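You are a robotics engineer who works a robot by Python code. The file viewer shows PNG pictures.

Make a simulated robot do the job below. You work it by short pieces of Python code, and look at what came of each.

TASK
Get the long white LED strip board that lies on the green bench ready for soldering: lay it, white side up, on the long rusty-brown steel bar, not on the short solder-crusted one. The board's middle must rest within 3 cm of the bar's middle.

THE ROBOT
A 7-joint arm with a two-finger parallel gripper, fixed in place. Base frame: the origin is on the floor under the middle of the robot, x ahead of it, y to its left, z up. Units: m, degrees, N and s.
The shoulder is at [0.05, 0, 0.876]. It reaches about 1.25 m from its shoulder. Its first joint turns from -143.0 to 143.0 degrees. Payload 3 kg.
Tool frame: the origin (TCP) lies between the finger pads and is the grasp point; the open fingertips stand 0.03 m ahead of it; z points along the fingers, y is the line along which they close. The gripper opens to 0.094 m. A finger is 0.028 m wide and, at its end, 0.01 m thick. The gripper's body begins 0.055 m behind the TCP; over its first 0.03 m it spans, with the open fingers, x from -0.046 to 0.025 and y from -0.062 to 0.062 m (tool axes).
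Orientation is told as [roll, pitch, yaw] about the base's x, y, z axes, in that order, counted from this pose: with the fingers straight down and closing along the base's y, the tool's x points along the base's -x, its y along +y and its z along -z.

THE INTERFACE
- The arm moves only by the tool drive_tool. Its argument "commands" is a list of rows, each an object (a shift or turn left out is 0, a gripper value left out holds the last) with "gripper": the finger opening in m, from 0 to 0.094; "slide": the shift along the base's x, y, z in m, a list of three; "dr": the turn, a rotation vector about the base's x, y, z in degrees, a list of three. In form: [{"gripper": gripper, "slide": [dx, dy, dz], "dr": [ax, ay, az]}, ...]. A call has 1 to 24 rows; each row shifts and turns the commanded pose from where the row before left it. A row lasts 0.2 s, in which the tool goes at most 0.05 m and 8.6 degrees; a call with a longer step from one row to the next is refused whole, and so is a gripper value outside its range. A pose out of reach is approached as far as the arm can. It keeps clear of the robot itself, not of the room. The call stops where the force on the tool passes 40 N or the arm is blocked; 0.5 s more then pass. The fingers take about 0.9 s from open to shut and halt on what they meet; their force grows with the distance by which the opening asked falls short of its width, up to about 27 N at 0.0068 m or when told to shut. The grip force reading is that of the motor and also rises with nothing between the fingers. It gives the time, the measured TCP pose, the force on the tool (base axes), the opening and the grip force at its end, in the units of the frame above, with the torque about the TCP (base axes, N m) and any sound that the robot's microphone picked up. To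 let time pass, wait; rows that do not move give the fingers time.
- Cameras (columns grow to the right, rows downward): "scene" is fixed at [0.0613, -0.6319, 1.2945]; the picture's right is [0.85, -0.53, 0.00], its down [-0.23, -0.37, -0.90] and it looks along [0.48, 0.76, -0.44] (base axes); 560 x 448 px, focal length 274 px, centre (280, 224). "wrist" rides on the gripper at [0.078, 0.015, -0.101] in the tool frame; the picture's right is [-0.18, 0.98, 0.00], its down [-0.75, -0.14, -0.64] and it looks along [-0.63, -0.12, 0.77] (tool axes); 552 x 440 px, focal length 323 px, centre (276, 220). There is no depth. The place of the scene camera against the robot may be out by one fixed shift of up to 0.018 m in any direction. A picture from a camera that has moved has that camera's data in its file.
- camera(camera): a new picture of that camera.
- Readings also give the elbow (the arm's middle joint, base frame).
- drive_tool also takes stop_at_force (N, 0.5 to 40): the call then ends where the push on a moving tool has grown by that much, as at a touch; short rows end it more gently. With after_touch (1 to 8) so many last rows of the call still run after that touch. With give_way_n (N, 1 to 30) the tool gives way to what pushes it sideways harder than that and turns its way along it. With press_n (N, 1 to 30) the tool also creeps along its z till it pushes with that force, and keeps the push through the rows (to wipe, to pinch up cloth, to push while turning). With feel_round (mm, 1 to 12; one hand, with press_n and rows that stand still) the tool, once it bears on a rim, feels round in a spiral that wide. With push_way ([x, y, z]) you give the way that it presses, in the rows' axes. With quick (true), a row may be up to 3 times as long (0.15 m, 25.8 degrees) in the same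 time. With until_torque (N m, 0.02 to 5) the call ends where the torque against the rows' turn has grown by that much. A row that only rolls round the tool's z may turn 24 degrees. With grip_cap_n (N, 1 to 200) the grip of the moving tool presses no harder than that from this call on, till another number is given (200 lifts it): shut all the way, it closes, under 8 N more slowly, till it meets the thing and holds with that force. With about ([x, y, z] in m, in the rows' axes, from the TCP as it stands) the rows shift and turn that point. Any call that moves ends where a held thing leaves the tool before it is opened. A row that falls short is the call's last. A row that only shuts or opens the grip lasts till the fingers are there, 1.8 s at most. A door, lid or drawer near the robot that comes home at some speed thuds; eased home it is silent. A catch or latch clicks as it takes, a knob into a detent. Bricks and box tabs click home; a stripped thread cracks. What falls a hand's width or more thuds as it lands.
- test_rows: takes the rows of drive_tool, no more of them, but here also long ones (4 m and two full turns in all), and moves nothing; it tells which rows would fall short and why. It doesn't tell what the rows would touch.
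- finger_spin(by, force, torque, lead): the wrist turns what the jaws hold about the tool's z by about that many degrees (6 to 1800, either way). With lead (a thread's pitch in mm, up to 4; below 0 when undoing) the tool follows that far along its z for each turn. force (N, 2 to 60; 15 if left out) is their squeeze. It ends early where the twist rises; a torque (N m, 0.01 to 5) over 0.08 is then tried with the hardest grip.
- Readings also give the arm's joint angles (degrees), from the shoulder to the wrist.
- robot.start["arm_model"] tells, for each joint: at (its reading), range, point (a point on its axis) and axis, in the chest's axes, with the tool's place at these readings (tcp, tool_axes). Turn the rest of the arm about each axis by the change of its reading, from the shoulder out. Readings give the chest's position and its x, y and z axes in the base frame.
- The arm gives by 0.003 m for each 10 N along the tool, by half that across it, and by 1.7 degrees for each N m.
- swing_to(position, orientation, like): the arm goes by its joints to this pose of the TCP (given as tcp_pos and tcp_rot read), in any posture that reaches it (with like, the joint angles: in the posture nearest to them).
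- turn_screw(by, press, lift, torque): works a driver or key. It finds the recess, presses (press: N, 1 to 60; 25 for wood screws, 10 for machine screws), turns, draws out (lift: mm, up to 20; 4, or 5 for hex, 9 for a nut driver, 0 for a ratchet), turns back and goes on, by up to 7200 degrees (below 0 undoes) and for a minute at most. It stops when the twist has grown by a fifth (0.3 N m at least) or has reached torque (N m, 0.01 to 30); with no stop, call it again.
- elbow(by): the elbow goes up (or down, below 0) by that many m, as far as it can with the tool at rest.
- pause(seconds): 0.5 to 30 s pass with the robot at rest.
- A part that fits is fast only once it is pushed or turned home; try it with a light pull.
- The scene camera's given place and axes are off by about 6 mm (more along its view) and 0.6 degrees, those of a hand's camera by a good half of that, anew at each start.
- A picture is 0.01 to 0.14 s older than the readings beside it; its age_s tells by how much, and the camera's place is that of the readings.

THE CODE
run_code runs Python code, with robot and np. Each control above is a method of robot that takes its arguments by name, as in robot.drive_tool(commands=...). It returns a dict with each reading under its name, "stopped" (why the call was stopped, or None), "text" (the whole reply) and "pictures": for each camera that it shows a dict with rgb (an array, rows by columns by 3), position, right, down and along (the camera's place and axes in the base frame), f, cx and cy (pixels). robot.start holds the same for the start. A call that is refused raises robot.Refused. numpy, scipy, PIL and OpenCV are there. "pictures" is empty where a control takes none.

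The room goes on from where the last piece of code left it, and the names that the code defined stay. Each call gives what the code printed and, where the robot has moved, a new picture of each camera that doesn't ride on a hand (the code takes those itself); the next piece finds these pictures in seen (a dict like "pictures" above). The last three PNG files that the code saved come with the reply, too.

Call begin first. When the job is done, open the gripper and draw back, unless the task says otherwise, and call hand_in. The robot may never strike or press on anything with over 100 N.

Request:
begin()

```text
The code runs in /workdir/runs/start0.
t: 0.0
tcp_pos: [0.537, 0.3673, 1.0048]
tcp_rot: [0.1, 0.1, 0.0]
wrist_force: [0.7, 0.2, 0.2]
moment: [-0.05, -0.01, -0.04]
finger_gap: 0.094
gripper_force: 0.0
joint angles: [-33.2, 9.9, -3.7, 21.4, 7.2, 21.5, 33.8]
elbow: [0.3519, 0.2452, 1.4018]
chest position: [0.0006, 0.0002, 0.9616]
chest axes: [[1.0, 0.0, -0.0001], [0.0, 1.0, -0.0001], [0.0001, 0.0001, 1.0]]
at 0 s; pictures: scene
```

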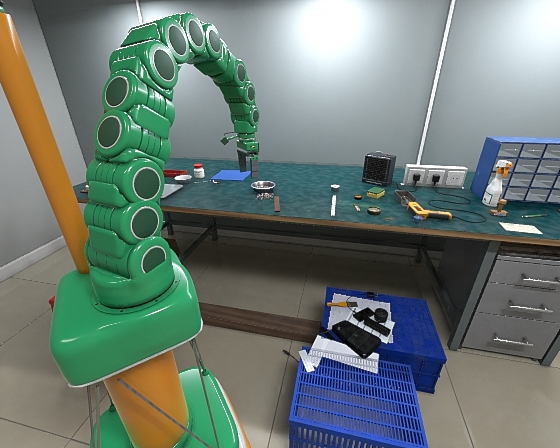

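```python
from PIL import Image
import json
print({k:v for k,v in robot.start.items() if k not in('pictures',)})
r=robot.camera(camera='wrist')
w=r['pictures']['wrist']
print({k:v for k,v in w.items() if k!='rgb'})
Image.fromarray(w['rgb']).resize((1104,880),Image.LANCZOS).save('w.png')
s=robot.start['pictures']['scene']
print({k:v for k,v in s.items() if k!='rgb'})
Image.fromarray(s['rgb']).crop((150,120,450,250)).resize((1500,650),Image.LANCZOS).save('s.png')
```

```text
{'stopped': None, 'text': 't: 0.0\ntcp_pos: [0.537, 0.3673, 1.0048]\ntcp_rot: [0.1, 0.1, 0.0]\nwrist_force: [0.7, 0.2, 0.2]\nmoment: [-0.05, -0.01, -0.04]\nfinger_gap: 0.094\ngripper_force: 0.0\njoint angles: [-33.2, 9.9, -3.7, 21.4, 7.2, 21.5, 33.8]\nelbow: [0.3519, 0.2452, 1.4018]\nchest position: [0.0006, 0.0002, 0.9616]\nchest axes: [[1.0, 0.0, -0.0001], [0.0, 1.0, -0.0001], [0.0001, 0.0001, 1.0]]', 't': 0.0, 'tcp_pos': [0.537, 0.3673, 1.0048], 'tcp_rot': [0.1, 0.1, 0.0], 'wrist_force': [0.7, 0.2, 0.2], 'moment': [-0.05, -0.01, -0.04], 'finger_gap': 0.094, 'gripper_force': 0.0, 'joint angles': [-33.2, 9.9, -3.7, 21.4, 7.2, 21.5, 33.8], 'elbow': [0.3519, 0.2452, 1.4018], 'chest position': [0.0006, 0.0002, 0.9616], 'chest axes': [[1.0, 0.0, -0.0001], [0.0, 1.0, -0.0001], [0.0001, 0.0001, 1.0]], 'arm_model': {'at': [-33.21, 9.88, -3.72, 21.43, 7.16, 21.52, 33.81], 'range': [[-141.0, 141.0], [-24.0, 37.0], [-36.0, 36.0], [-17.0, 37.0], [-164.0, 164.0], [-39.0, 39.0], [-172.0, 172.0]], 'point': [[0.0499, -0.0001, -0.0848], [0.0848, 0.0228, 0.1578], [0.1496, 0.0715, 0.2999], [0.3514, 0.2428, 0.4396], [0.4128, 0.2839, 0.4045], [0.536, 0.3665, 0.2389], [0.5361, 0.3665, 0.1789]], 'axis': [[0.0001, 0.0001, -1.0], [-1.6429, 2.5101, 0.0001], [1.4545, 0.952, -0.989], [-2.3864, 3.1785, -0.4499], [0.7505, 0.5027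, -0.4291], [-1.6695, 2.4925, 0.0001], [0.0002, 0.0002, -1.0]], 'slides': [False, False, False, False, False, False, False], 'tcp': [0.5361, 0.3665, 0.0439], 'tool_axes': [[-1.0, 0.0, -0.0002], [0.0, 1.0, 0.0002], [0.0002, 0.0002, -1.0]]}}
{'position': array([0.4582, 0.3821, 1.1047]), 'right': array([ 1.841e-01,  9.829e-01, -5.000e-04]), 'down': array([ 0.7537, -0.1409,  0.6419]), 'along': array([ 0.6309, -0.1186, -0.7668]), 'f': 322.8, 'cx': 276.0, 'cy': 220.0, 'age_s': 0.05}
{'position': array([ 0.0613, -0.6319,  1.2945]), 'right': array([ 0.848 , -0.5301,  0.    ]), 'down': array([-0.2335, -0.3735, -0.8977]), 'along': array([ 0.4759,  0.7612, -0.4405]), 'f': 274.5, 'cx': 280.0, 'cy': 224.0, 'age_s': 0.055}
at 0 s; pictures: w.png, s.png
```

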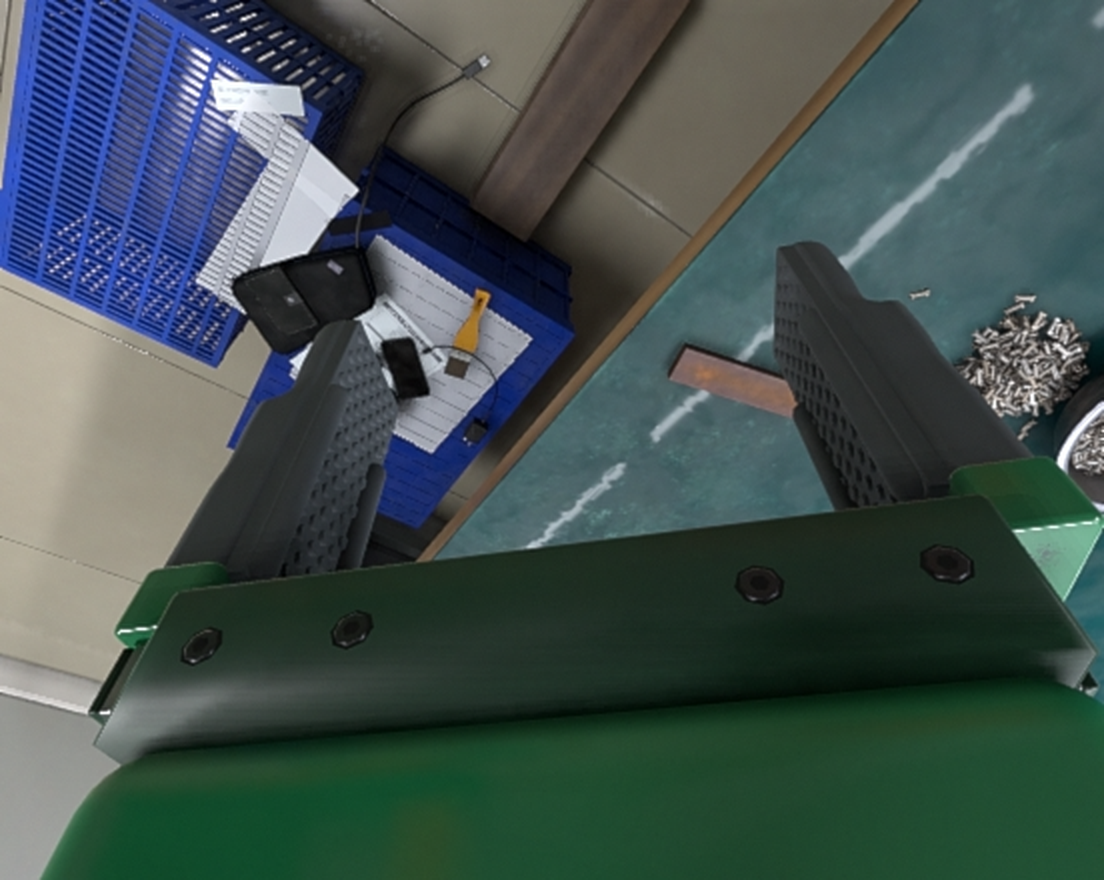

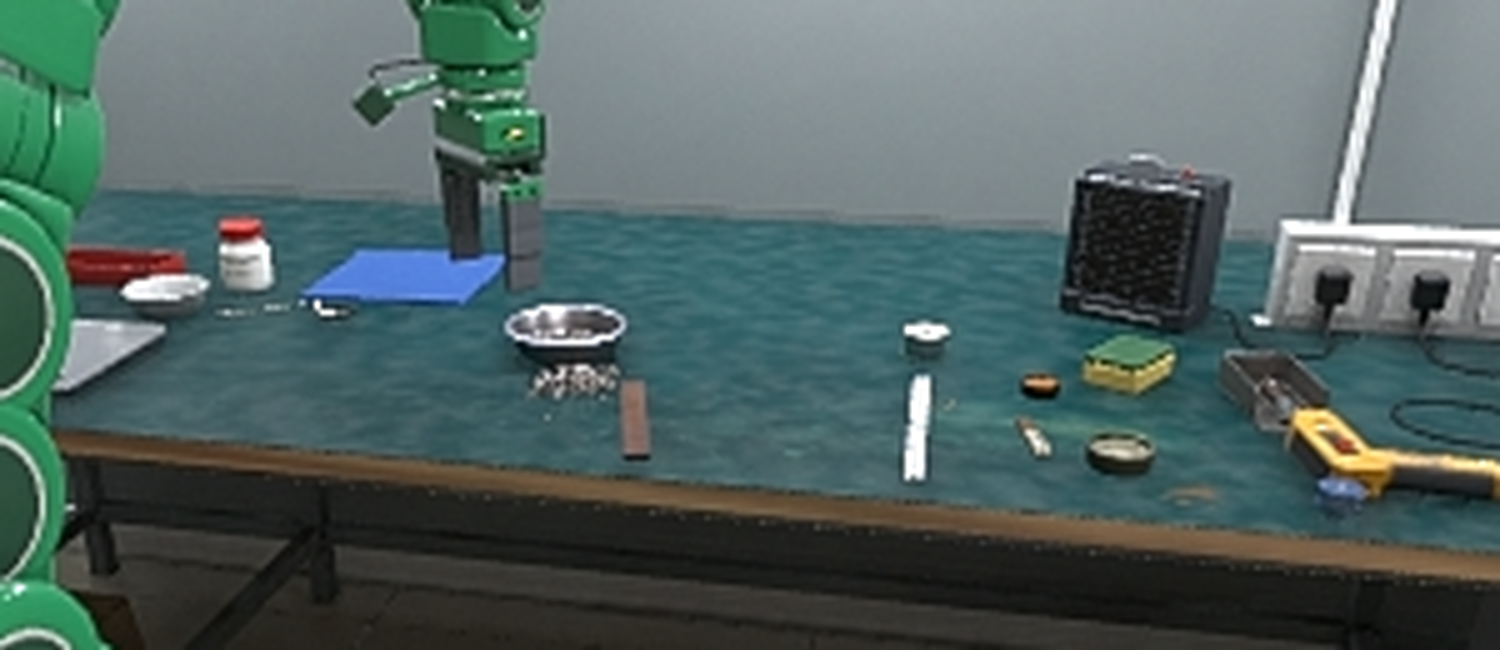

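```python
def ray(c,u,v):
    d=np.array(c['along'])+np.array(c['right'])*(u-c['cx'])/c['f']+np.array(c['down'])*(v-c['cy'])/c['f']
    return np.array(c['position']),d/np.linalg.norm(d)
def onz(c,u,v,z):
    p,d=ray(c,u,v); return p+d*(z-p[2])/d[2]
def tri(obs):
    A=np.zeros((3,3));b=np.zeros(3)
    for c,u,v in obs:
        p,d=ray(c,u,v);M=np.eye(3)-np.outer(d,d);A+=M;b+=M@p
    x=np.linalg.solve(A,b)
    return x,[np.linalg.norm(np.cross(x-ray(c,u,v)[0],ray(c,u,v)[1])) for c,u,v in obs]
def proj(c,P):
    q=np.array(P)-np.array(c['position']);z=q@np.array(c['along'])
    return c['cx']+c['f']*(q@np.array(c['right']))/z,c['cy']+c['f']*(q@np.array(c['down']))/z
np.set_printoptions(precision=4,suppress=True)
s0=s;w0=w
print(tri([(w,338.5,181),(s,277.2,211.2)]))
print(tri([(w,513,181),(s,265,196)]))
for z in(0.78,0.8,0.82):
  print(z)
  for n,(u,v) in dict(barnear=(636,455),barfar=(634,381),stnear=(915,480),stfar=(922,376),shortn=(1043,455),shortf=(1025,420)).items():
    print(n,onz(s,150+u/5,120+v/5,z))
```

```text
(array([0.6979, 0.4178, 0.7593]), [np.float64(0.0036716135554946865), np.float64(0.003671613555494797)])
(array([0.7482, 0.6392, 0.7556]), [np.float64(0.009060434262650064), np.float64(0.009060434262650316)])
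0.78
barnear [0.6796 0.382  0.78  ]
barfar [0.782  0.5532 0.78  ]
stnear [0.864  0.1997 0.78  ]
stfar [1.0544 0.4011 0.78  ]
shortn [1.0047 0.1788 0.78  ]
shortf [1.0552 0.2509 0.78  ]
0.8
barnear [0.6556 0.3426 0.8   ]
barfar [0.7539 0.5071 0.8   ]
stnear [0.8328 0.1674 0.8   ]
stfar [1.0158 0.361  0.8   ]
shortn [0.968  0.1473 0.8   ]
shortf [1.0166 0.2166 0.8   ]
0.82
barnear [0.6316 0.3032 0.82  ]
barfar [0.7259 0.461  0.82  ]
stnear [0.8016 0.1351 0.82  ]
stfar [0.9772 0.3208 0.82  ]
shortn [0.9314 0.1158 0.82  ]
shortf [0.9779 0.1822 0.82  ]
at 0 s; pictures: none, as the robot has not moved
```

```python
from scipy.spatial.transform import Rotation as Rot
R0=np.diag([-1.,1,-1])
def Rof(rpy): return Rot.from_euler('xyz',rpy,degrees=True).as_matrix()@R0
last=robot.start
cmd_p=np.array(last['tcp_pos']);cmd_r=np.array(last['tcp_rot'])
def rows_to(p,rpy,step=0.04,ang=7,grip=None,frm=None):
    p0,r0=(np.array(last['tcp_pos']),last['tcp_rot']) if frm is None else frm
    d=np.array(p)-p0
    rv=Rot.from_matrix(Rof(rpy)@Rof(r0).T).as_rotvec(degrees=True)
    n=int(max(1,np.ceil(np.linalg.norm(d)/step),np.ceil(np.linalg.norm(rv)/ang)))
    rows=[{'slide':(d/n).tolist(),'dr':(rv/n).tolist()} for _ in range(n)]
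    if grip is not None:
        for x in rows:x['gripper']=grip
    return rows
def show(r):
    print({k:r.get(k) for k in('t','stopped','tcp_pos','tcp_rot','wrist_force','moment','finger_gap','gripper_force','joint angles')})
    if 'sound' in r['text'] or 'hear' in r['text']: print(r['text'])
def go(p,rpy,step=0.04,ang=7,grip=None,**k):
    global last
    rows=rows_to(p,rpy,step,ang,grip)
    for i in range(0,len(rows),24):
        last=robot.drive_tool(commands=rows[i:i+24],**k)
        if last['stopped']:break
    show(last);return last
def snap(name='w.png',cam='wrist',sc=2):
    c=robot.camera(camera=cam)['pictures'][cam]
    im=Image.fromarray(c['rgb']);im.resize((im.width*sc,im.height*sc),Image.LANCZOS).save(name)
    return c
rows=rows_to([0.9,0.25,1.0],[0,0,46])
print(robot.test_rows(commands=rows)['text'])
```

```text
would fall short: row 9, 10 (row 9: joint 6 at its end (1 is at the shoulder); short by 0.014 m and 2.0 degrees; no clear posture reaches the last pose from here; it does with the tool turned by [11.0, -10.0, 0.0] degrees about the base axes)
at 0 s; pictures: scene
```

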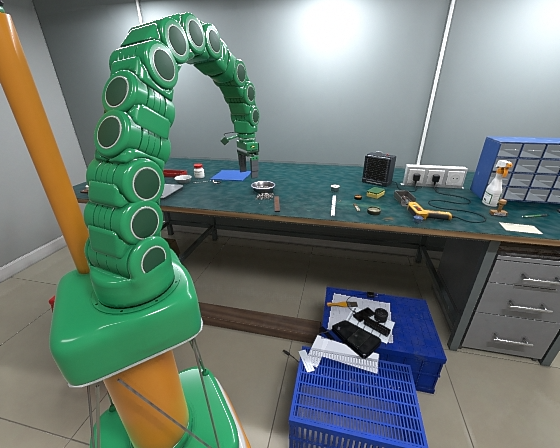

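```python
for p,r in [([0.85,0.22,0.98],[0,0,46]),([0.9,0.25,0.9],[0,0,46]),([1.0,0.34,0.785],[0,0,46]),([1.0,0.34,0.85],[0,0,46]),([0.96,0.3,0.785],[0,0,46]),([0.96,0.3,0.85],[0,0,46]),([0.75,0.5,0.8],[0,0,59]),([1.0,0.34,0.785],[0,-15,46])]:
    print(p,r,robot.test_rows(commands=rows_to(p,r))['text'])
```

```text
[0.85, 0.22, 0.98] [0, 0, 46] every row is in reach
[0.9, 0.25, 0.9] [0, 0, 46] would fall short: row 10 (row 10: joint 6 at its end (1 is at the shoulder); short by 0.024 m and 3.0 degrees; no clear posture reaches the last pose from here; it does with the tool turned by [-10.0, -11.0, 0.0] degrees about the base axes)
[1.0, 0.34, 0.785] [0, 0, 46] would fall short: row 9, 10, 11, 12, 13 (row 9: the arm can't take that pose from this posture; short by 0.009 m and 1.0 degrees; no clear posture reaches the last pose from here)
[1.0, 0.34, 0.85] [0, 0, 46] would fall short: row 9, 10, 11, 12, 13 (row 9: joint 6 at its end (1 is at the shoulder); short by 0.015 m and 1.0 degrees; no clear posture reaches the last pose from here)
[0.96, 0.3, 0.785] [0, 0, 46] would fall short: row 11, 12, 13 (row 11: the arm can't take that pose from this posture; short by 0.03 m and 3.0 degrees; no clear posture reaches the last pose from here; it does with the tool turned by [22.0, -21.0, 0.0] degrees about the base axes)
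[0.96, 0.3, 0.85] [0, 0, 46] would fall short: row 10, 11, 12 (row 10: the arm can't take that pose from this posture; short by 0.031 m and 3.0 degrees; no clear posture reaches the last pose from here; it does with the tool turned by [22.0, -21.0, 0.0] degrees about the base axes)
[0.75, 0.5, 0.8] [0, 0, 59] every row is in reach
[1.0, 0.34, 0.785] [0, -15, 46] would fall short: row 11, 12, 13 (row 11: the arm can't take that pose from this posture; short by 0.021 m and 2.0 degrees; no clear posture reaches the last pose from here; it does with the tool turned by [22.0, -21.0, 0.0] degrees about the base axes)
at 0 s; pictures: scene
```

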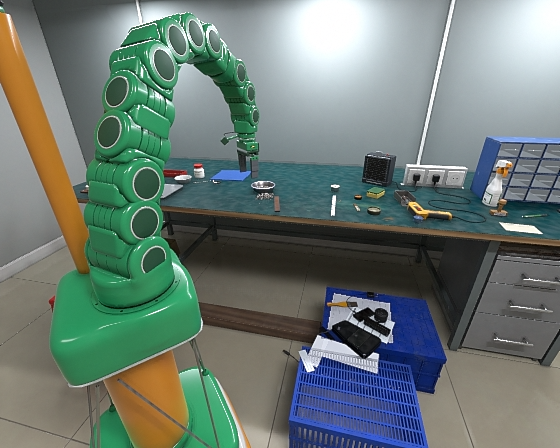

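```python
go([0.85,0.22,0.98],[0,0,46])
w1=snap()
```

```text
{'t': 3.1, 'stopped': None, 'tcp_pos': [0.8509, 0.2178, 0.9816], 'tcp_rot': [0.0, -0.2, 46.1], 'wrist_force': [0.4, -0.3, 0.1], 'moment': [-0.02, -0.01, -0.01], 'finger_gap': 0.094, 'gripper_force': 0.1, 'joint angles': [-18.0, 23.7, 1.8, 1.4, -1.2, 34.4, -31.8]}
at 3 s; pictures: scene, w.png
```

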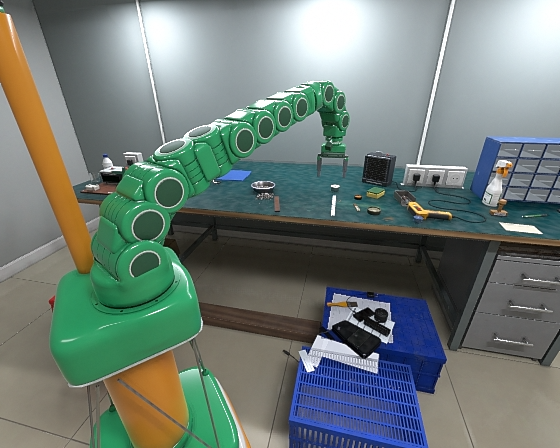

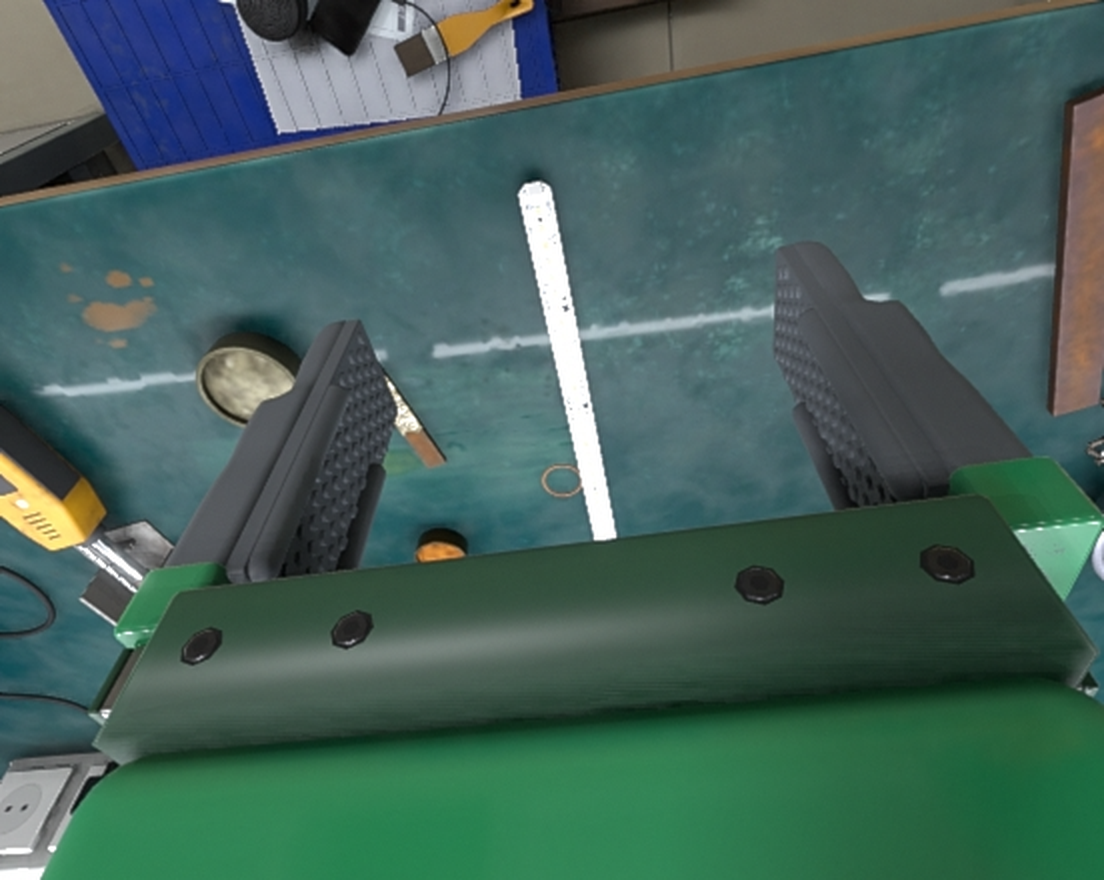

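```python
print({k:v for k,v in w1.items() if k!='rgb'})
print(tri([(w1,535/2,182/2),(s0,150+915/5,120+481/5)]))
print(tri([(w1,1090/2,95/2),(w0,338.5,181)]))
for z in (0.755,0.76,0.765):
  print(z,[onz(w1,u/2,v/2,z) for u,v in[(535,182),(604,538),(562,481),(1075,412),(1072,100)]])
Image.fromarray(w1['rgb']).crop((230,80,350,280)).resize((720,1200),Image.LANCZOS).save('c.png')
am=robot.start['arm_model']
ch=np.array(robot.start['chest position'])
def fk(q):
    T=np.eye(4)
    for i in range(7):
        a=np.array(am['axis'][i]);p=np.array(am['point'][i])
        R=Rot.from_rotvec(a*np.radians(q[i]-am['at'][i])).as_matrix()
        Ti=np.eye(4);Ti[:3,:3]=R;Ti[:3,3]=p-R@p
        T=T@Ti
    return T[:3,:3]@np.array(am['tcp'])+T[:3,3]+ch,T[:3,:3]@np.array(am['tool_axes']).T
p,R=fk(last['joint angles']);print(p,Rot.from_matrix(R@R0.T).as_euler('xyz',degrees=True))
```

```text
{'position': array([0.7881, 0.1726, 1.082 ]), 'right': array([-0.579 ,  0.8153,  0.0004]), 'down': array([0.6245, 0.4431, 0.6431]), 'along': array([ 0.5242,  0.3726, -0.7657]), 'f': 322.8, 'cx': 276.0, 'cy': 220.0, 'age_s': 0.033}
(array([0.8812, 0.2237, 0.7655]), [np.float64(0.004364764566884257), np.float64(0.004364764566884506)])
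(array([0.7005, 0.4189, 0.7482]), [np.float64(0.0008369817132465841), np.float64(0.0008369817132467427)])
0.755 [array([0.8808, 0.2283, 0.755 ]), array([1.0683, 0.42  , 0.755 ]), array([1.0384, 0.3591, 0.755 ]), array([0.7997, 0.5905, 0.755 ]), array([0.7078, 0.4083, 0.755 ])]
0.76 [array([0.8794, 0.2274, 0.76  ]), array([1.064 , 0.4163, 0.76  ]), array([1.0346, 0.3562, 0.76  ]), array([0.7995, 0.5841, 0.76  ]), array([0.709 , 0.4047, 0.76  ])]
0.765 [array([0.878 , 0.2266, 0.765 ]), array([1.0597, 0.4125, 0.765 ]), array([1.0308, 0.3534, 0.765 ]), array([0.7993, 0.5778, 0.765 ]), array([0.7103, 0.4011, 0.765 ])]
[0.8071 0.2144 0.8907] [-0.0181 -0.028  46.1049]
at 3 s; pictures: c.png
```

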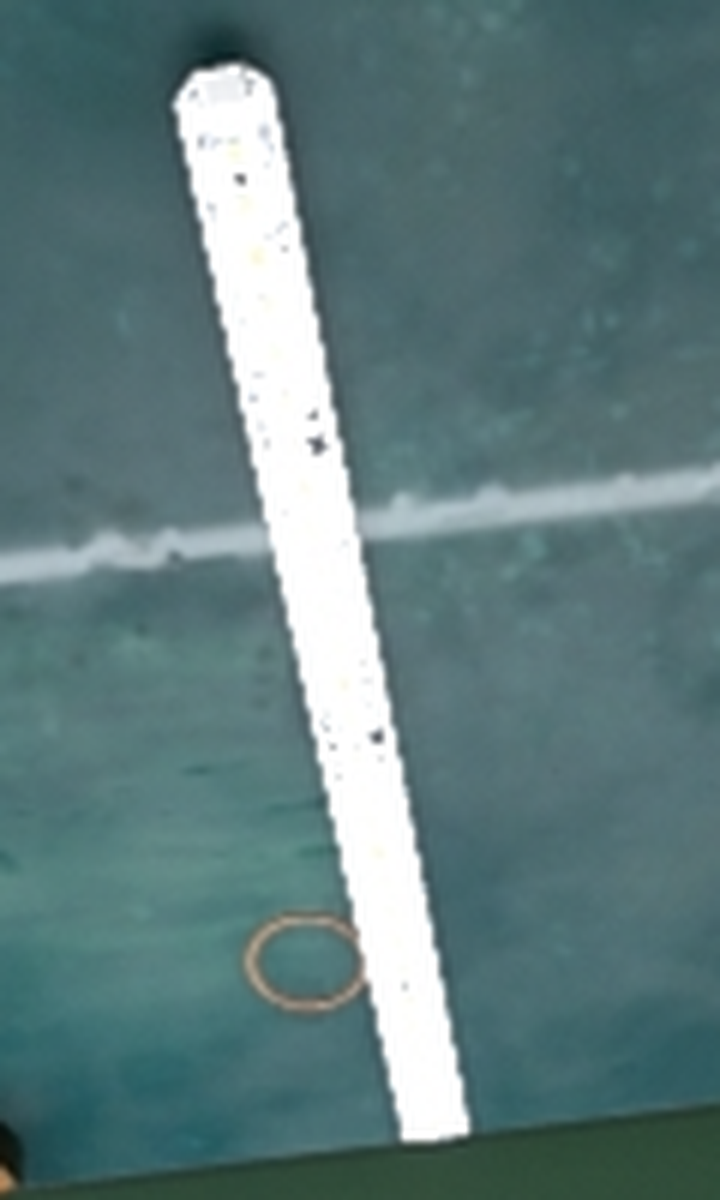

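```python
u=np.array([np.cos(np.radians(45.7)),np.sin(np.radians(45.7)),0])
A=np.array([0.879,0.227,0.76])
def tst(p,r):
    rows=rows_to(p,r,step=0.05,ang=8)
    return robot.test_rows(commands=rows)['text']
for sdist in(0.02,0.06,0.10,0.14):
  for lean in(0,10,20,30,40):
    tip=A+u*sdist
    R=Rof([0,-lean,45.7]);p=tip-R[:,2]*0.03+[0,0,0.014*np.sin(np.radians(lean))]
    t=tst(p,[0,-lean,45.7]);print(sdist,lean,p,t[:200])
    if t.startswith('every'):break
```

```text
0.02 0 [0.893  0.2413 0.79  ] every row is in reach
0.06 0 [0.9209 0.2699 0.79  ] would fall short: row 3, 4, 5 (row 3: joint 6 at its end (1 is at the shoulder); short by 0.031 m and 0.0 degrees; no clear posture reaches the last pose from here; it does with the tool turned by [11
0.06 10 [0.9173 0.2662 0.792 ] every row is in reach
0.1 0 [0.9488 0.2986 0.79  ] would fall short: row 2, 3, 4, 5 (row 2: joint 6 at its end (1 is at the shoulder); short by 0.032 m and 0.0 degrees; no clear posture reaches the last pose from here; it does with the tool turned by 
0.1 10 [0.9452 0.2948 0.792 ] would fall short: row 3, 4, 5 (row 3: the arm can't take that pose from this posture; short by 0.013 m and 1.0 degrees; no clear posture reaches the last pose from here; it does with the tool turned b
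0.1 20 [0.9417 0.2912 0.793 ] every row is in reach
0.14 0 [0.9768 0.3272 0.79  ] would fall short: row 2, 3, 4, 5, 6 (row 2: joint 6 at its end (1 is at the shoulder); short by 0.039 m and 0.0 degrees; no clear posture reaches the last pose from here; it does with the tool turned 
0.14 10 [0.9731 0.3235 0.792 ] would fall short: row 2, 3, 4, 5 (row 2: joint 6 at its end (1 is at the shoulder); short by 0.024 m and 1.0 degrees; no clear posture reaches the last pose from here; it does with the tool turned by 
0.14 20 [0.9696 0.3199 0.793 ] would fall short: row 4, 5 (row 4: the arm can't take that pose from this posture; short by 0.049 m and 4.0 degrees; no clear posture reaches the last pose from here; it does with the tool turned by [
0.14 30 [0.9663 0.3165 0.793 ] every row is in reach
at 3 s; pictures: scene
```

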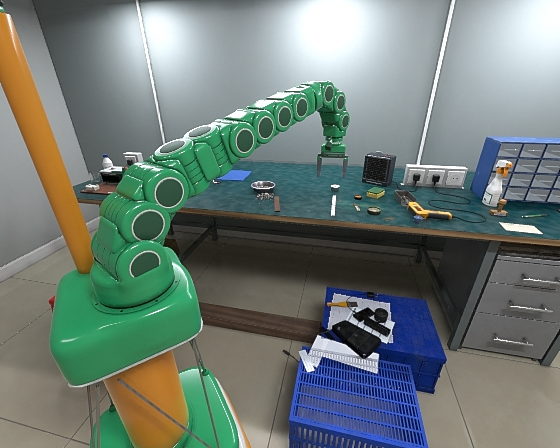

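```python
go([0.93,0.28,0.96],[0,-20,45.7])
w2=snap('w2.png')
go([0.93,0.28,0.87],[0,-25,45.7])
w3=snap('w3.png')
```

```text
{'t': 4.2, 'stopped': None, 'tcp_pos': [0.9305, 0.2812, 0.9586], 'tcp_rot': [0.2, -19.4, 45.7], 'wrist_force': [0.1, 0.6, 0.2], 'moment': [0.0, 0.0, 0.03], 'finger_gap': 0.094, 'gripper_force': 0.0, 'joint angles': [-19.2, 27.1, 3.2, -2.0, 9.6, 30.1, -31.7]}
{'t': 5.3, 'stopped': None, 'tcp_pos': [0.9304, 0.2786, 0.8715], 'tcp_rot': [-0.1, -25.5, 45.6], 'wrist_force': [0.0, -0.6, -0.1], 'moment': [0.0, -0.01, -0.02], 'finger_gap': 0.094, 'gripper_force': 0.0, 'joint angles': [-21.4, 24.7, 5.6, 6.2, 13.0, 20.2, -39.7]}
at 5 s; pictures: scene, w2.png, w3.png
```

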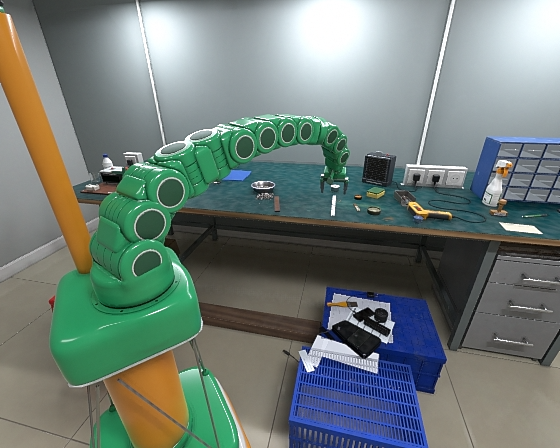

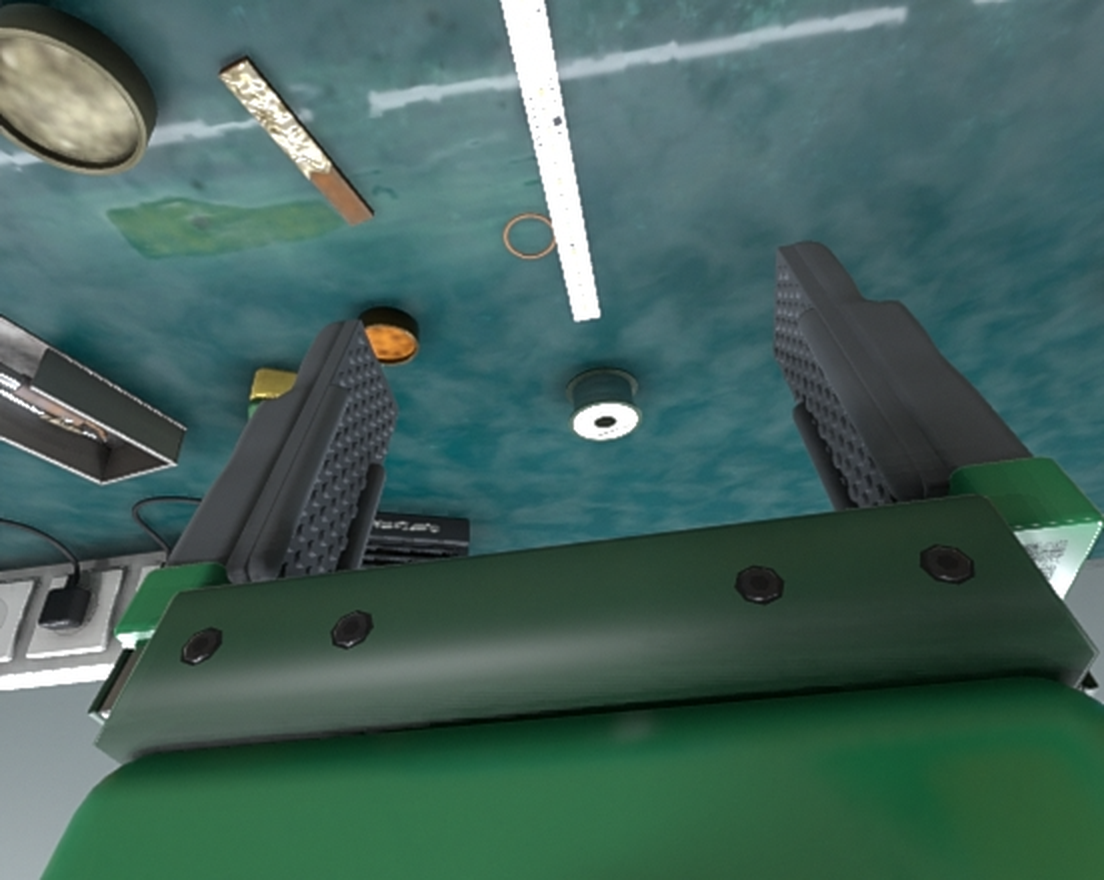

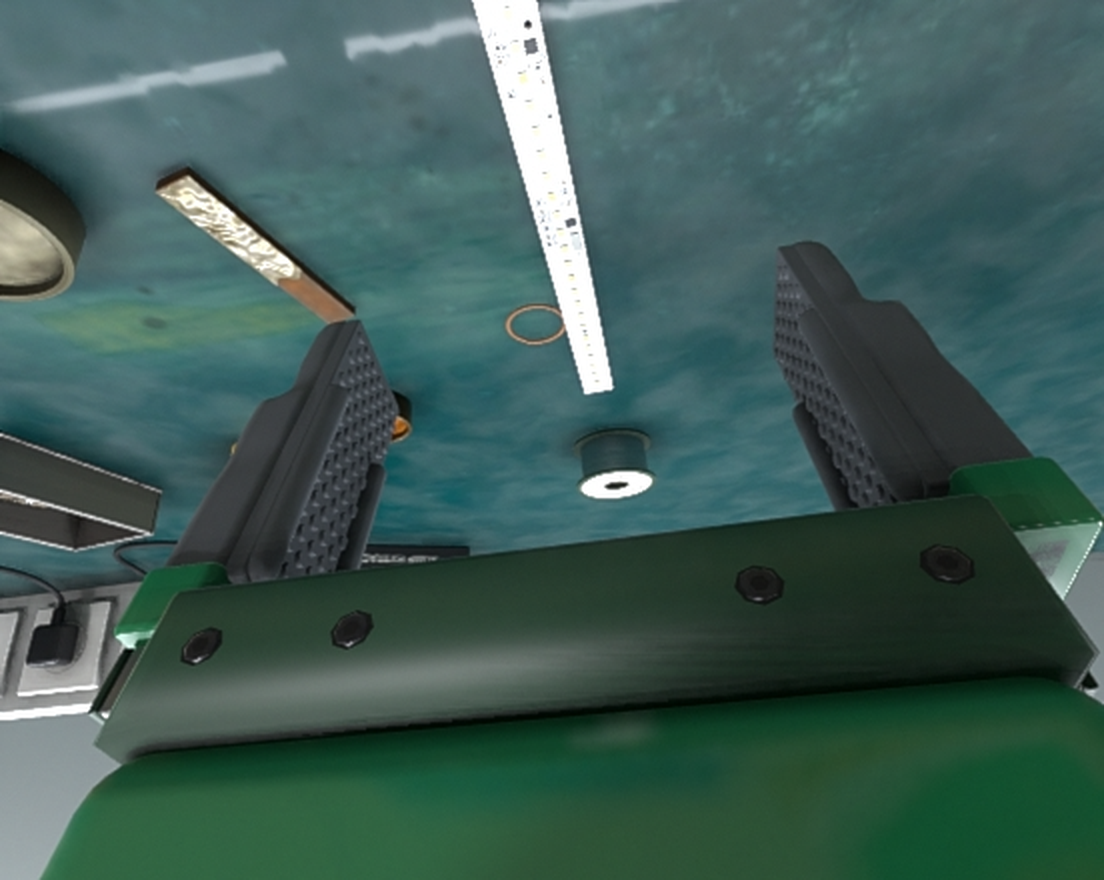

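```python
h=lambda c,u,v:(c,u/2-0.25,v/2-0.25)
print('ring',tri([h(w1,562,481),h(w2,531,236),h(w3,536,324)]))
print('mark',tri([h(w1,434,352),h(w2,371,103),h(w3,347,49)]))
print('chip2',tri([h(w1,585.5,405.5),h(w2,557.5,121),h(w3,571,222.5)]))
print('chip1',tri([h(w1,566,308),h(w3,531,46)]))
print('far',tri([h(w2,588,319),h(w3,599,391)]))
print('barend',tri([h(w1,436,464),h(w2,363,221)]))
for z in(0.75,0.755,0.76):
  print(z,onz(*h(w2,588,319),z),onz(*h(w3,599,391),z),onz(*h(w1,535,182),z))
Image.fromarray(w3['rgb']).crop((220,0,330,210)).resize((660,1260),Image.LANCZOS).save('c.png')
```

```text
ring (array([1.0388, 0.3598, 0.754 ]), [np.float64(0.0007248650307440966), np.float64(0.001199639762912898), np.float64(0.0004917562282351082)])
mark (array([ 1.6521,  0.4326, -0.275 ]), [np.float64(0.002817350304455417), np.float64(0.0023528910723294915), np.float64(0.0008036774872943425)])
chip2 (array([0.9749, 0.331 , 0.7584]), [np.float64(0.0007542982169345018), np.float64(0.0008988691899643166), np.float64(0.0006241576310605373)])
chip1 (array([0.9191, 0.2739, 0.7765]), [np.float64(0.0004921829203488697), np.float64(0.0004921829203491273)])
far (array([1.0759, 0.4294, 0.7524]), [np.float64(0.0007865613220150188), np.float64(0.0007865613220149142)])
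barend (array([1.107 , 0.2909, 0.7184]), [np.float64(0.00011632702947097235), np.float64(0.0001163270294707212)])
0.75 [1.0774 0.4318 0.75  ] [1.0796 0.4317 0.75  ] [0.8821 0.2288 0.75  ]
0.755 [1.0732 0.4279 0.755 ] [1.073  0.4255 0.755 ] [0.8807 0.2279 0.755 ]
0.76 [1.069 0.424 0.76 ] [1.0663 0.4193 0.76  ] [0.8793 0.2271 0.76  ]
at 5 s; pictures: c.png
```

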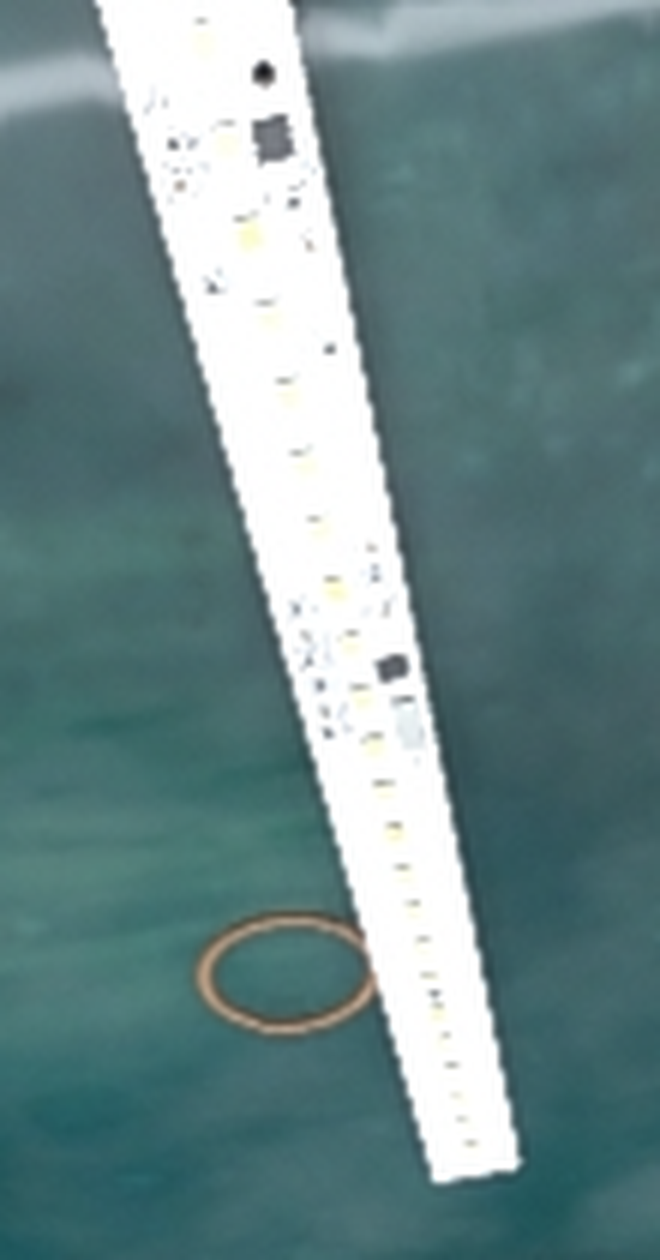

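```python
go([0.86,0.36,0.93],[0,-10,10])
w4=snap('w4.png')
go([0.76,0.50,0.95],[0,0,60])
w5=snap('w5.png')
go([0.76,0.50,0.87],[0,-10,60])
w6=snap('w6.png')
```

```text
{'t': 7.4, 'stopped': None, 'tcp_pos': [0.8566, 0.3621, 0.9282], 'tcp_rot': [-0.1, -10.0, 10.2], 'wrist_force': [0.4, 0.3, -0.1], 'moment': [0.0, 0.03, 0.0], 'finger_gap': 0.094, 'gripper_force': 0.0, 'joint angles': [-31.0, 25.0, 3.9, 2.1, -4.4, 29.0, 12.8]}
{'t': 9.2, 'stopped': None, 'tcp_pos': [0.778, 0.4697, 0.9447], 'tcp_rot': [-1.1, -2.1, 49.0], 'wrist_force': [-0.2, 0.1, -0.6], 'moment': [-0.01, -0.02, 0.01], 'finger_gap': 0.094, 'gripper_force': 0.0, 'joint angles': [-32.5, 28.6, -0.3, -5.1, -0.3, 37.5, -16.1]}
{'t': 10.4, 'stopped': None, 'tcp_pos': [0.7622, 0.4998, 0.8676], 'tcp_rot': [0.2, -9.7, 59.7], 'wrist_force': [0.1, 0.2, 0.7], 'moment': [-0.03, 0.0, -0.02], 'finger_gap': 0.094, 'gripper_force': 0.1, 'joint angles': [-43.9, 24.7, 7.2, 4.9, 1.2, 25.8, -30.1]}
at 10 s; pictures: scene, w4.png, w5.png, w6.png
```

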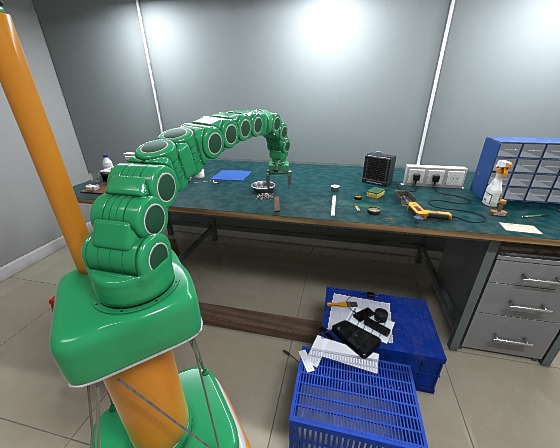

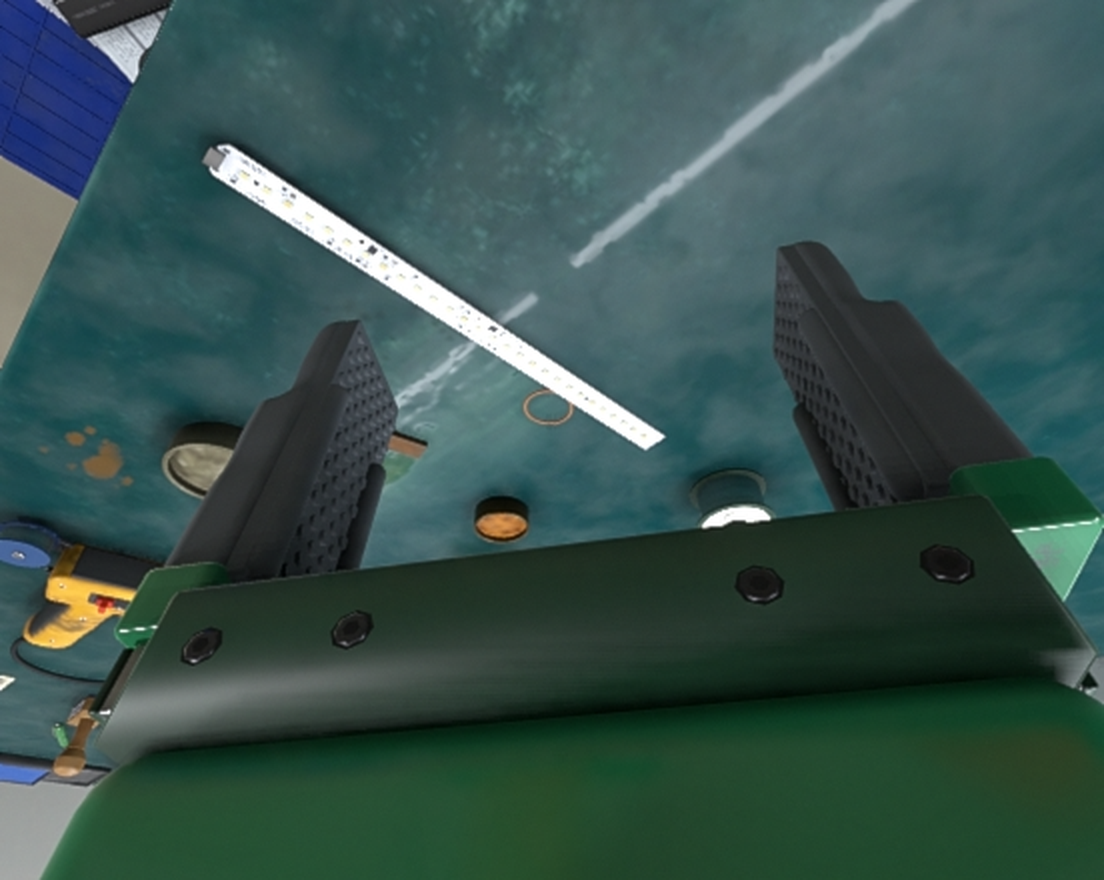

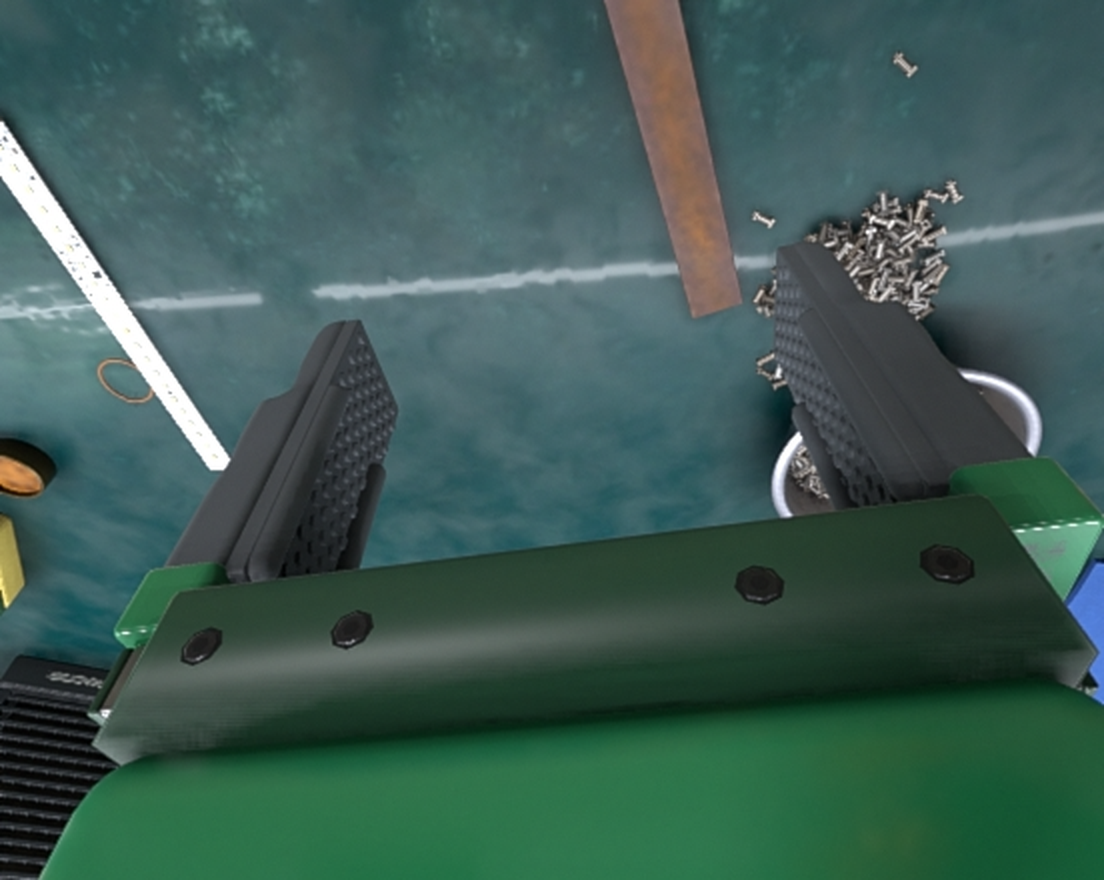

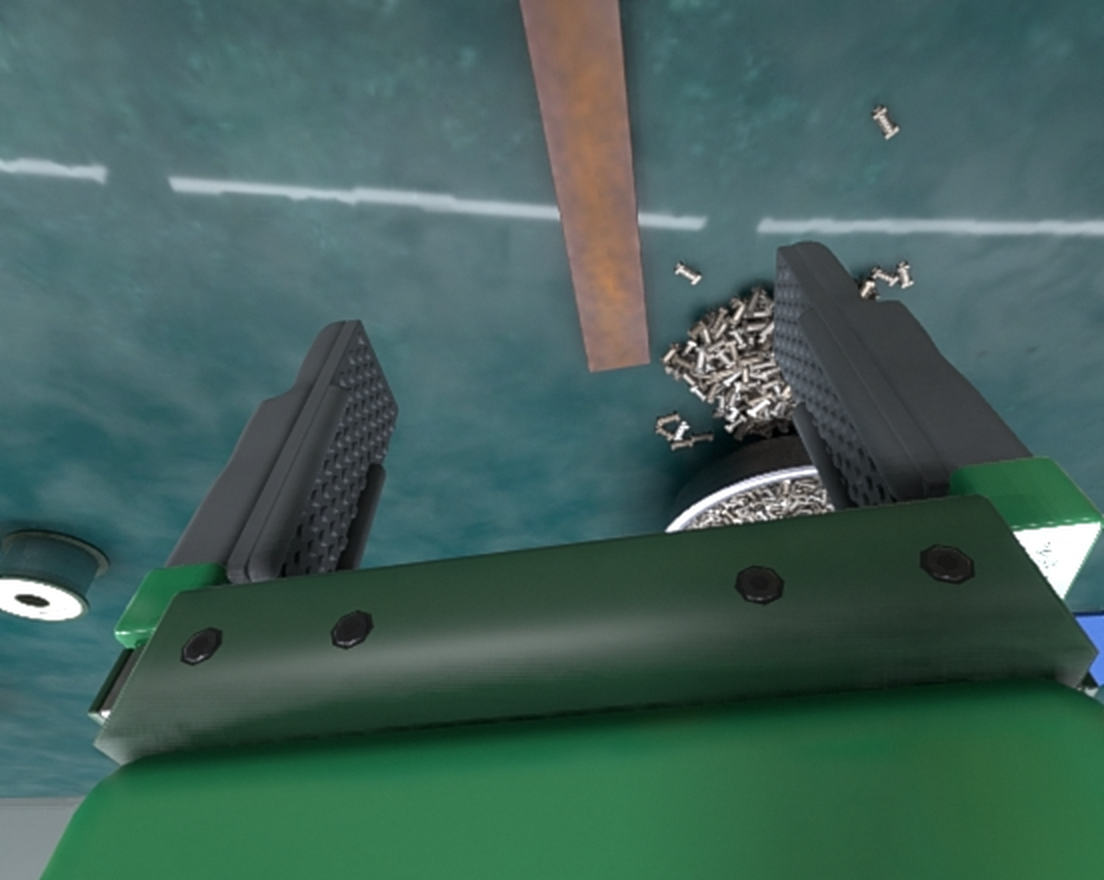

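```python
go([0.70,0.40,0.90],[0,0,62])
w7=snap('w7.png')
go([0.69,0.51,0.90],[0,0,0])
w8=snap('w8.png')
Image.fromarray(w4['rgb']).crop((90,55,210,145)).resize((1200,900),Image.LANCZOS).save('c.png')
```

```text
{'t': 11.7, 'stopped': None, 'tcp_pos': [0.7015, 0.3994, 0.8998], 'tcp_rot': [-0.1, -0.7, 62.3], 'wrist_force': [1.0, -0.1, 0.3], 'moment': [0.02, 0.0, -0.05], 'finger_gap': 0.094, 'gripper_force': 0.1, 'joint angles': [-39.6, 19.0, 6.2, 12.3, -6.7, 24.1, -31.1]}
{'t': 13.8, 'stopped': None, 'tcp_pos': [0.6899, 0.5125, 0.9018], 'tcp_rot': [0.3, 0.7, 0.0], 'wrist_force': [0.3, 0.4, 0.0], 'moment': [0.0, -0.05, 0.03], 'finger_gap': 0.094, 'gripper_force': 0.2, 'joint angles': [-52.7, 23.5, 9.6, 4.8, -5.8, 30.0, 34.6]}
at 14 s; pictures: scene, w7.png, w8.png, c.png
```

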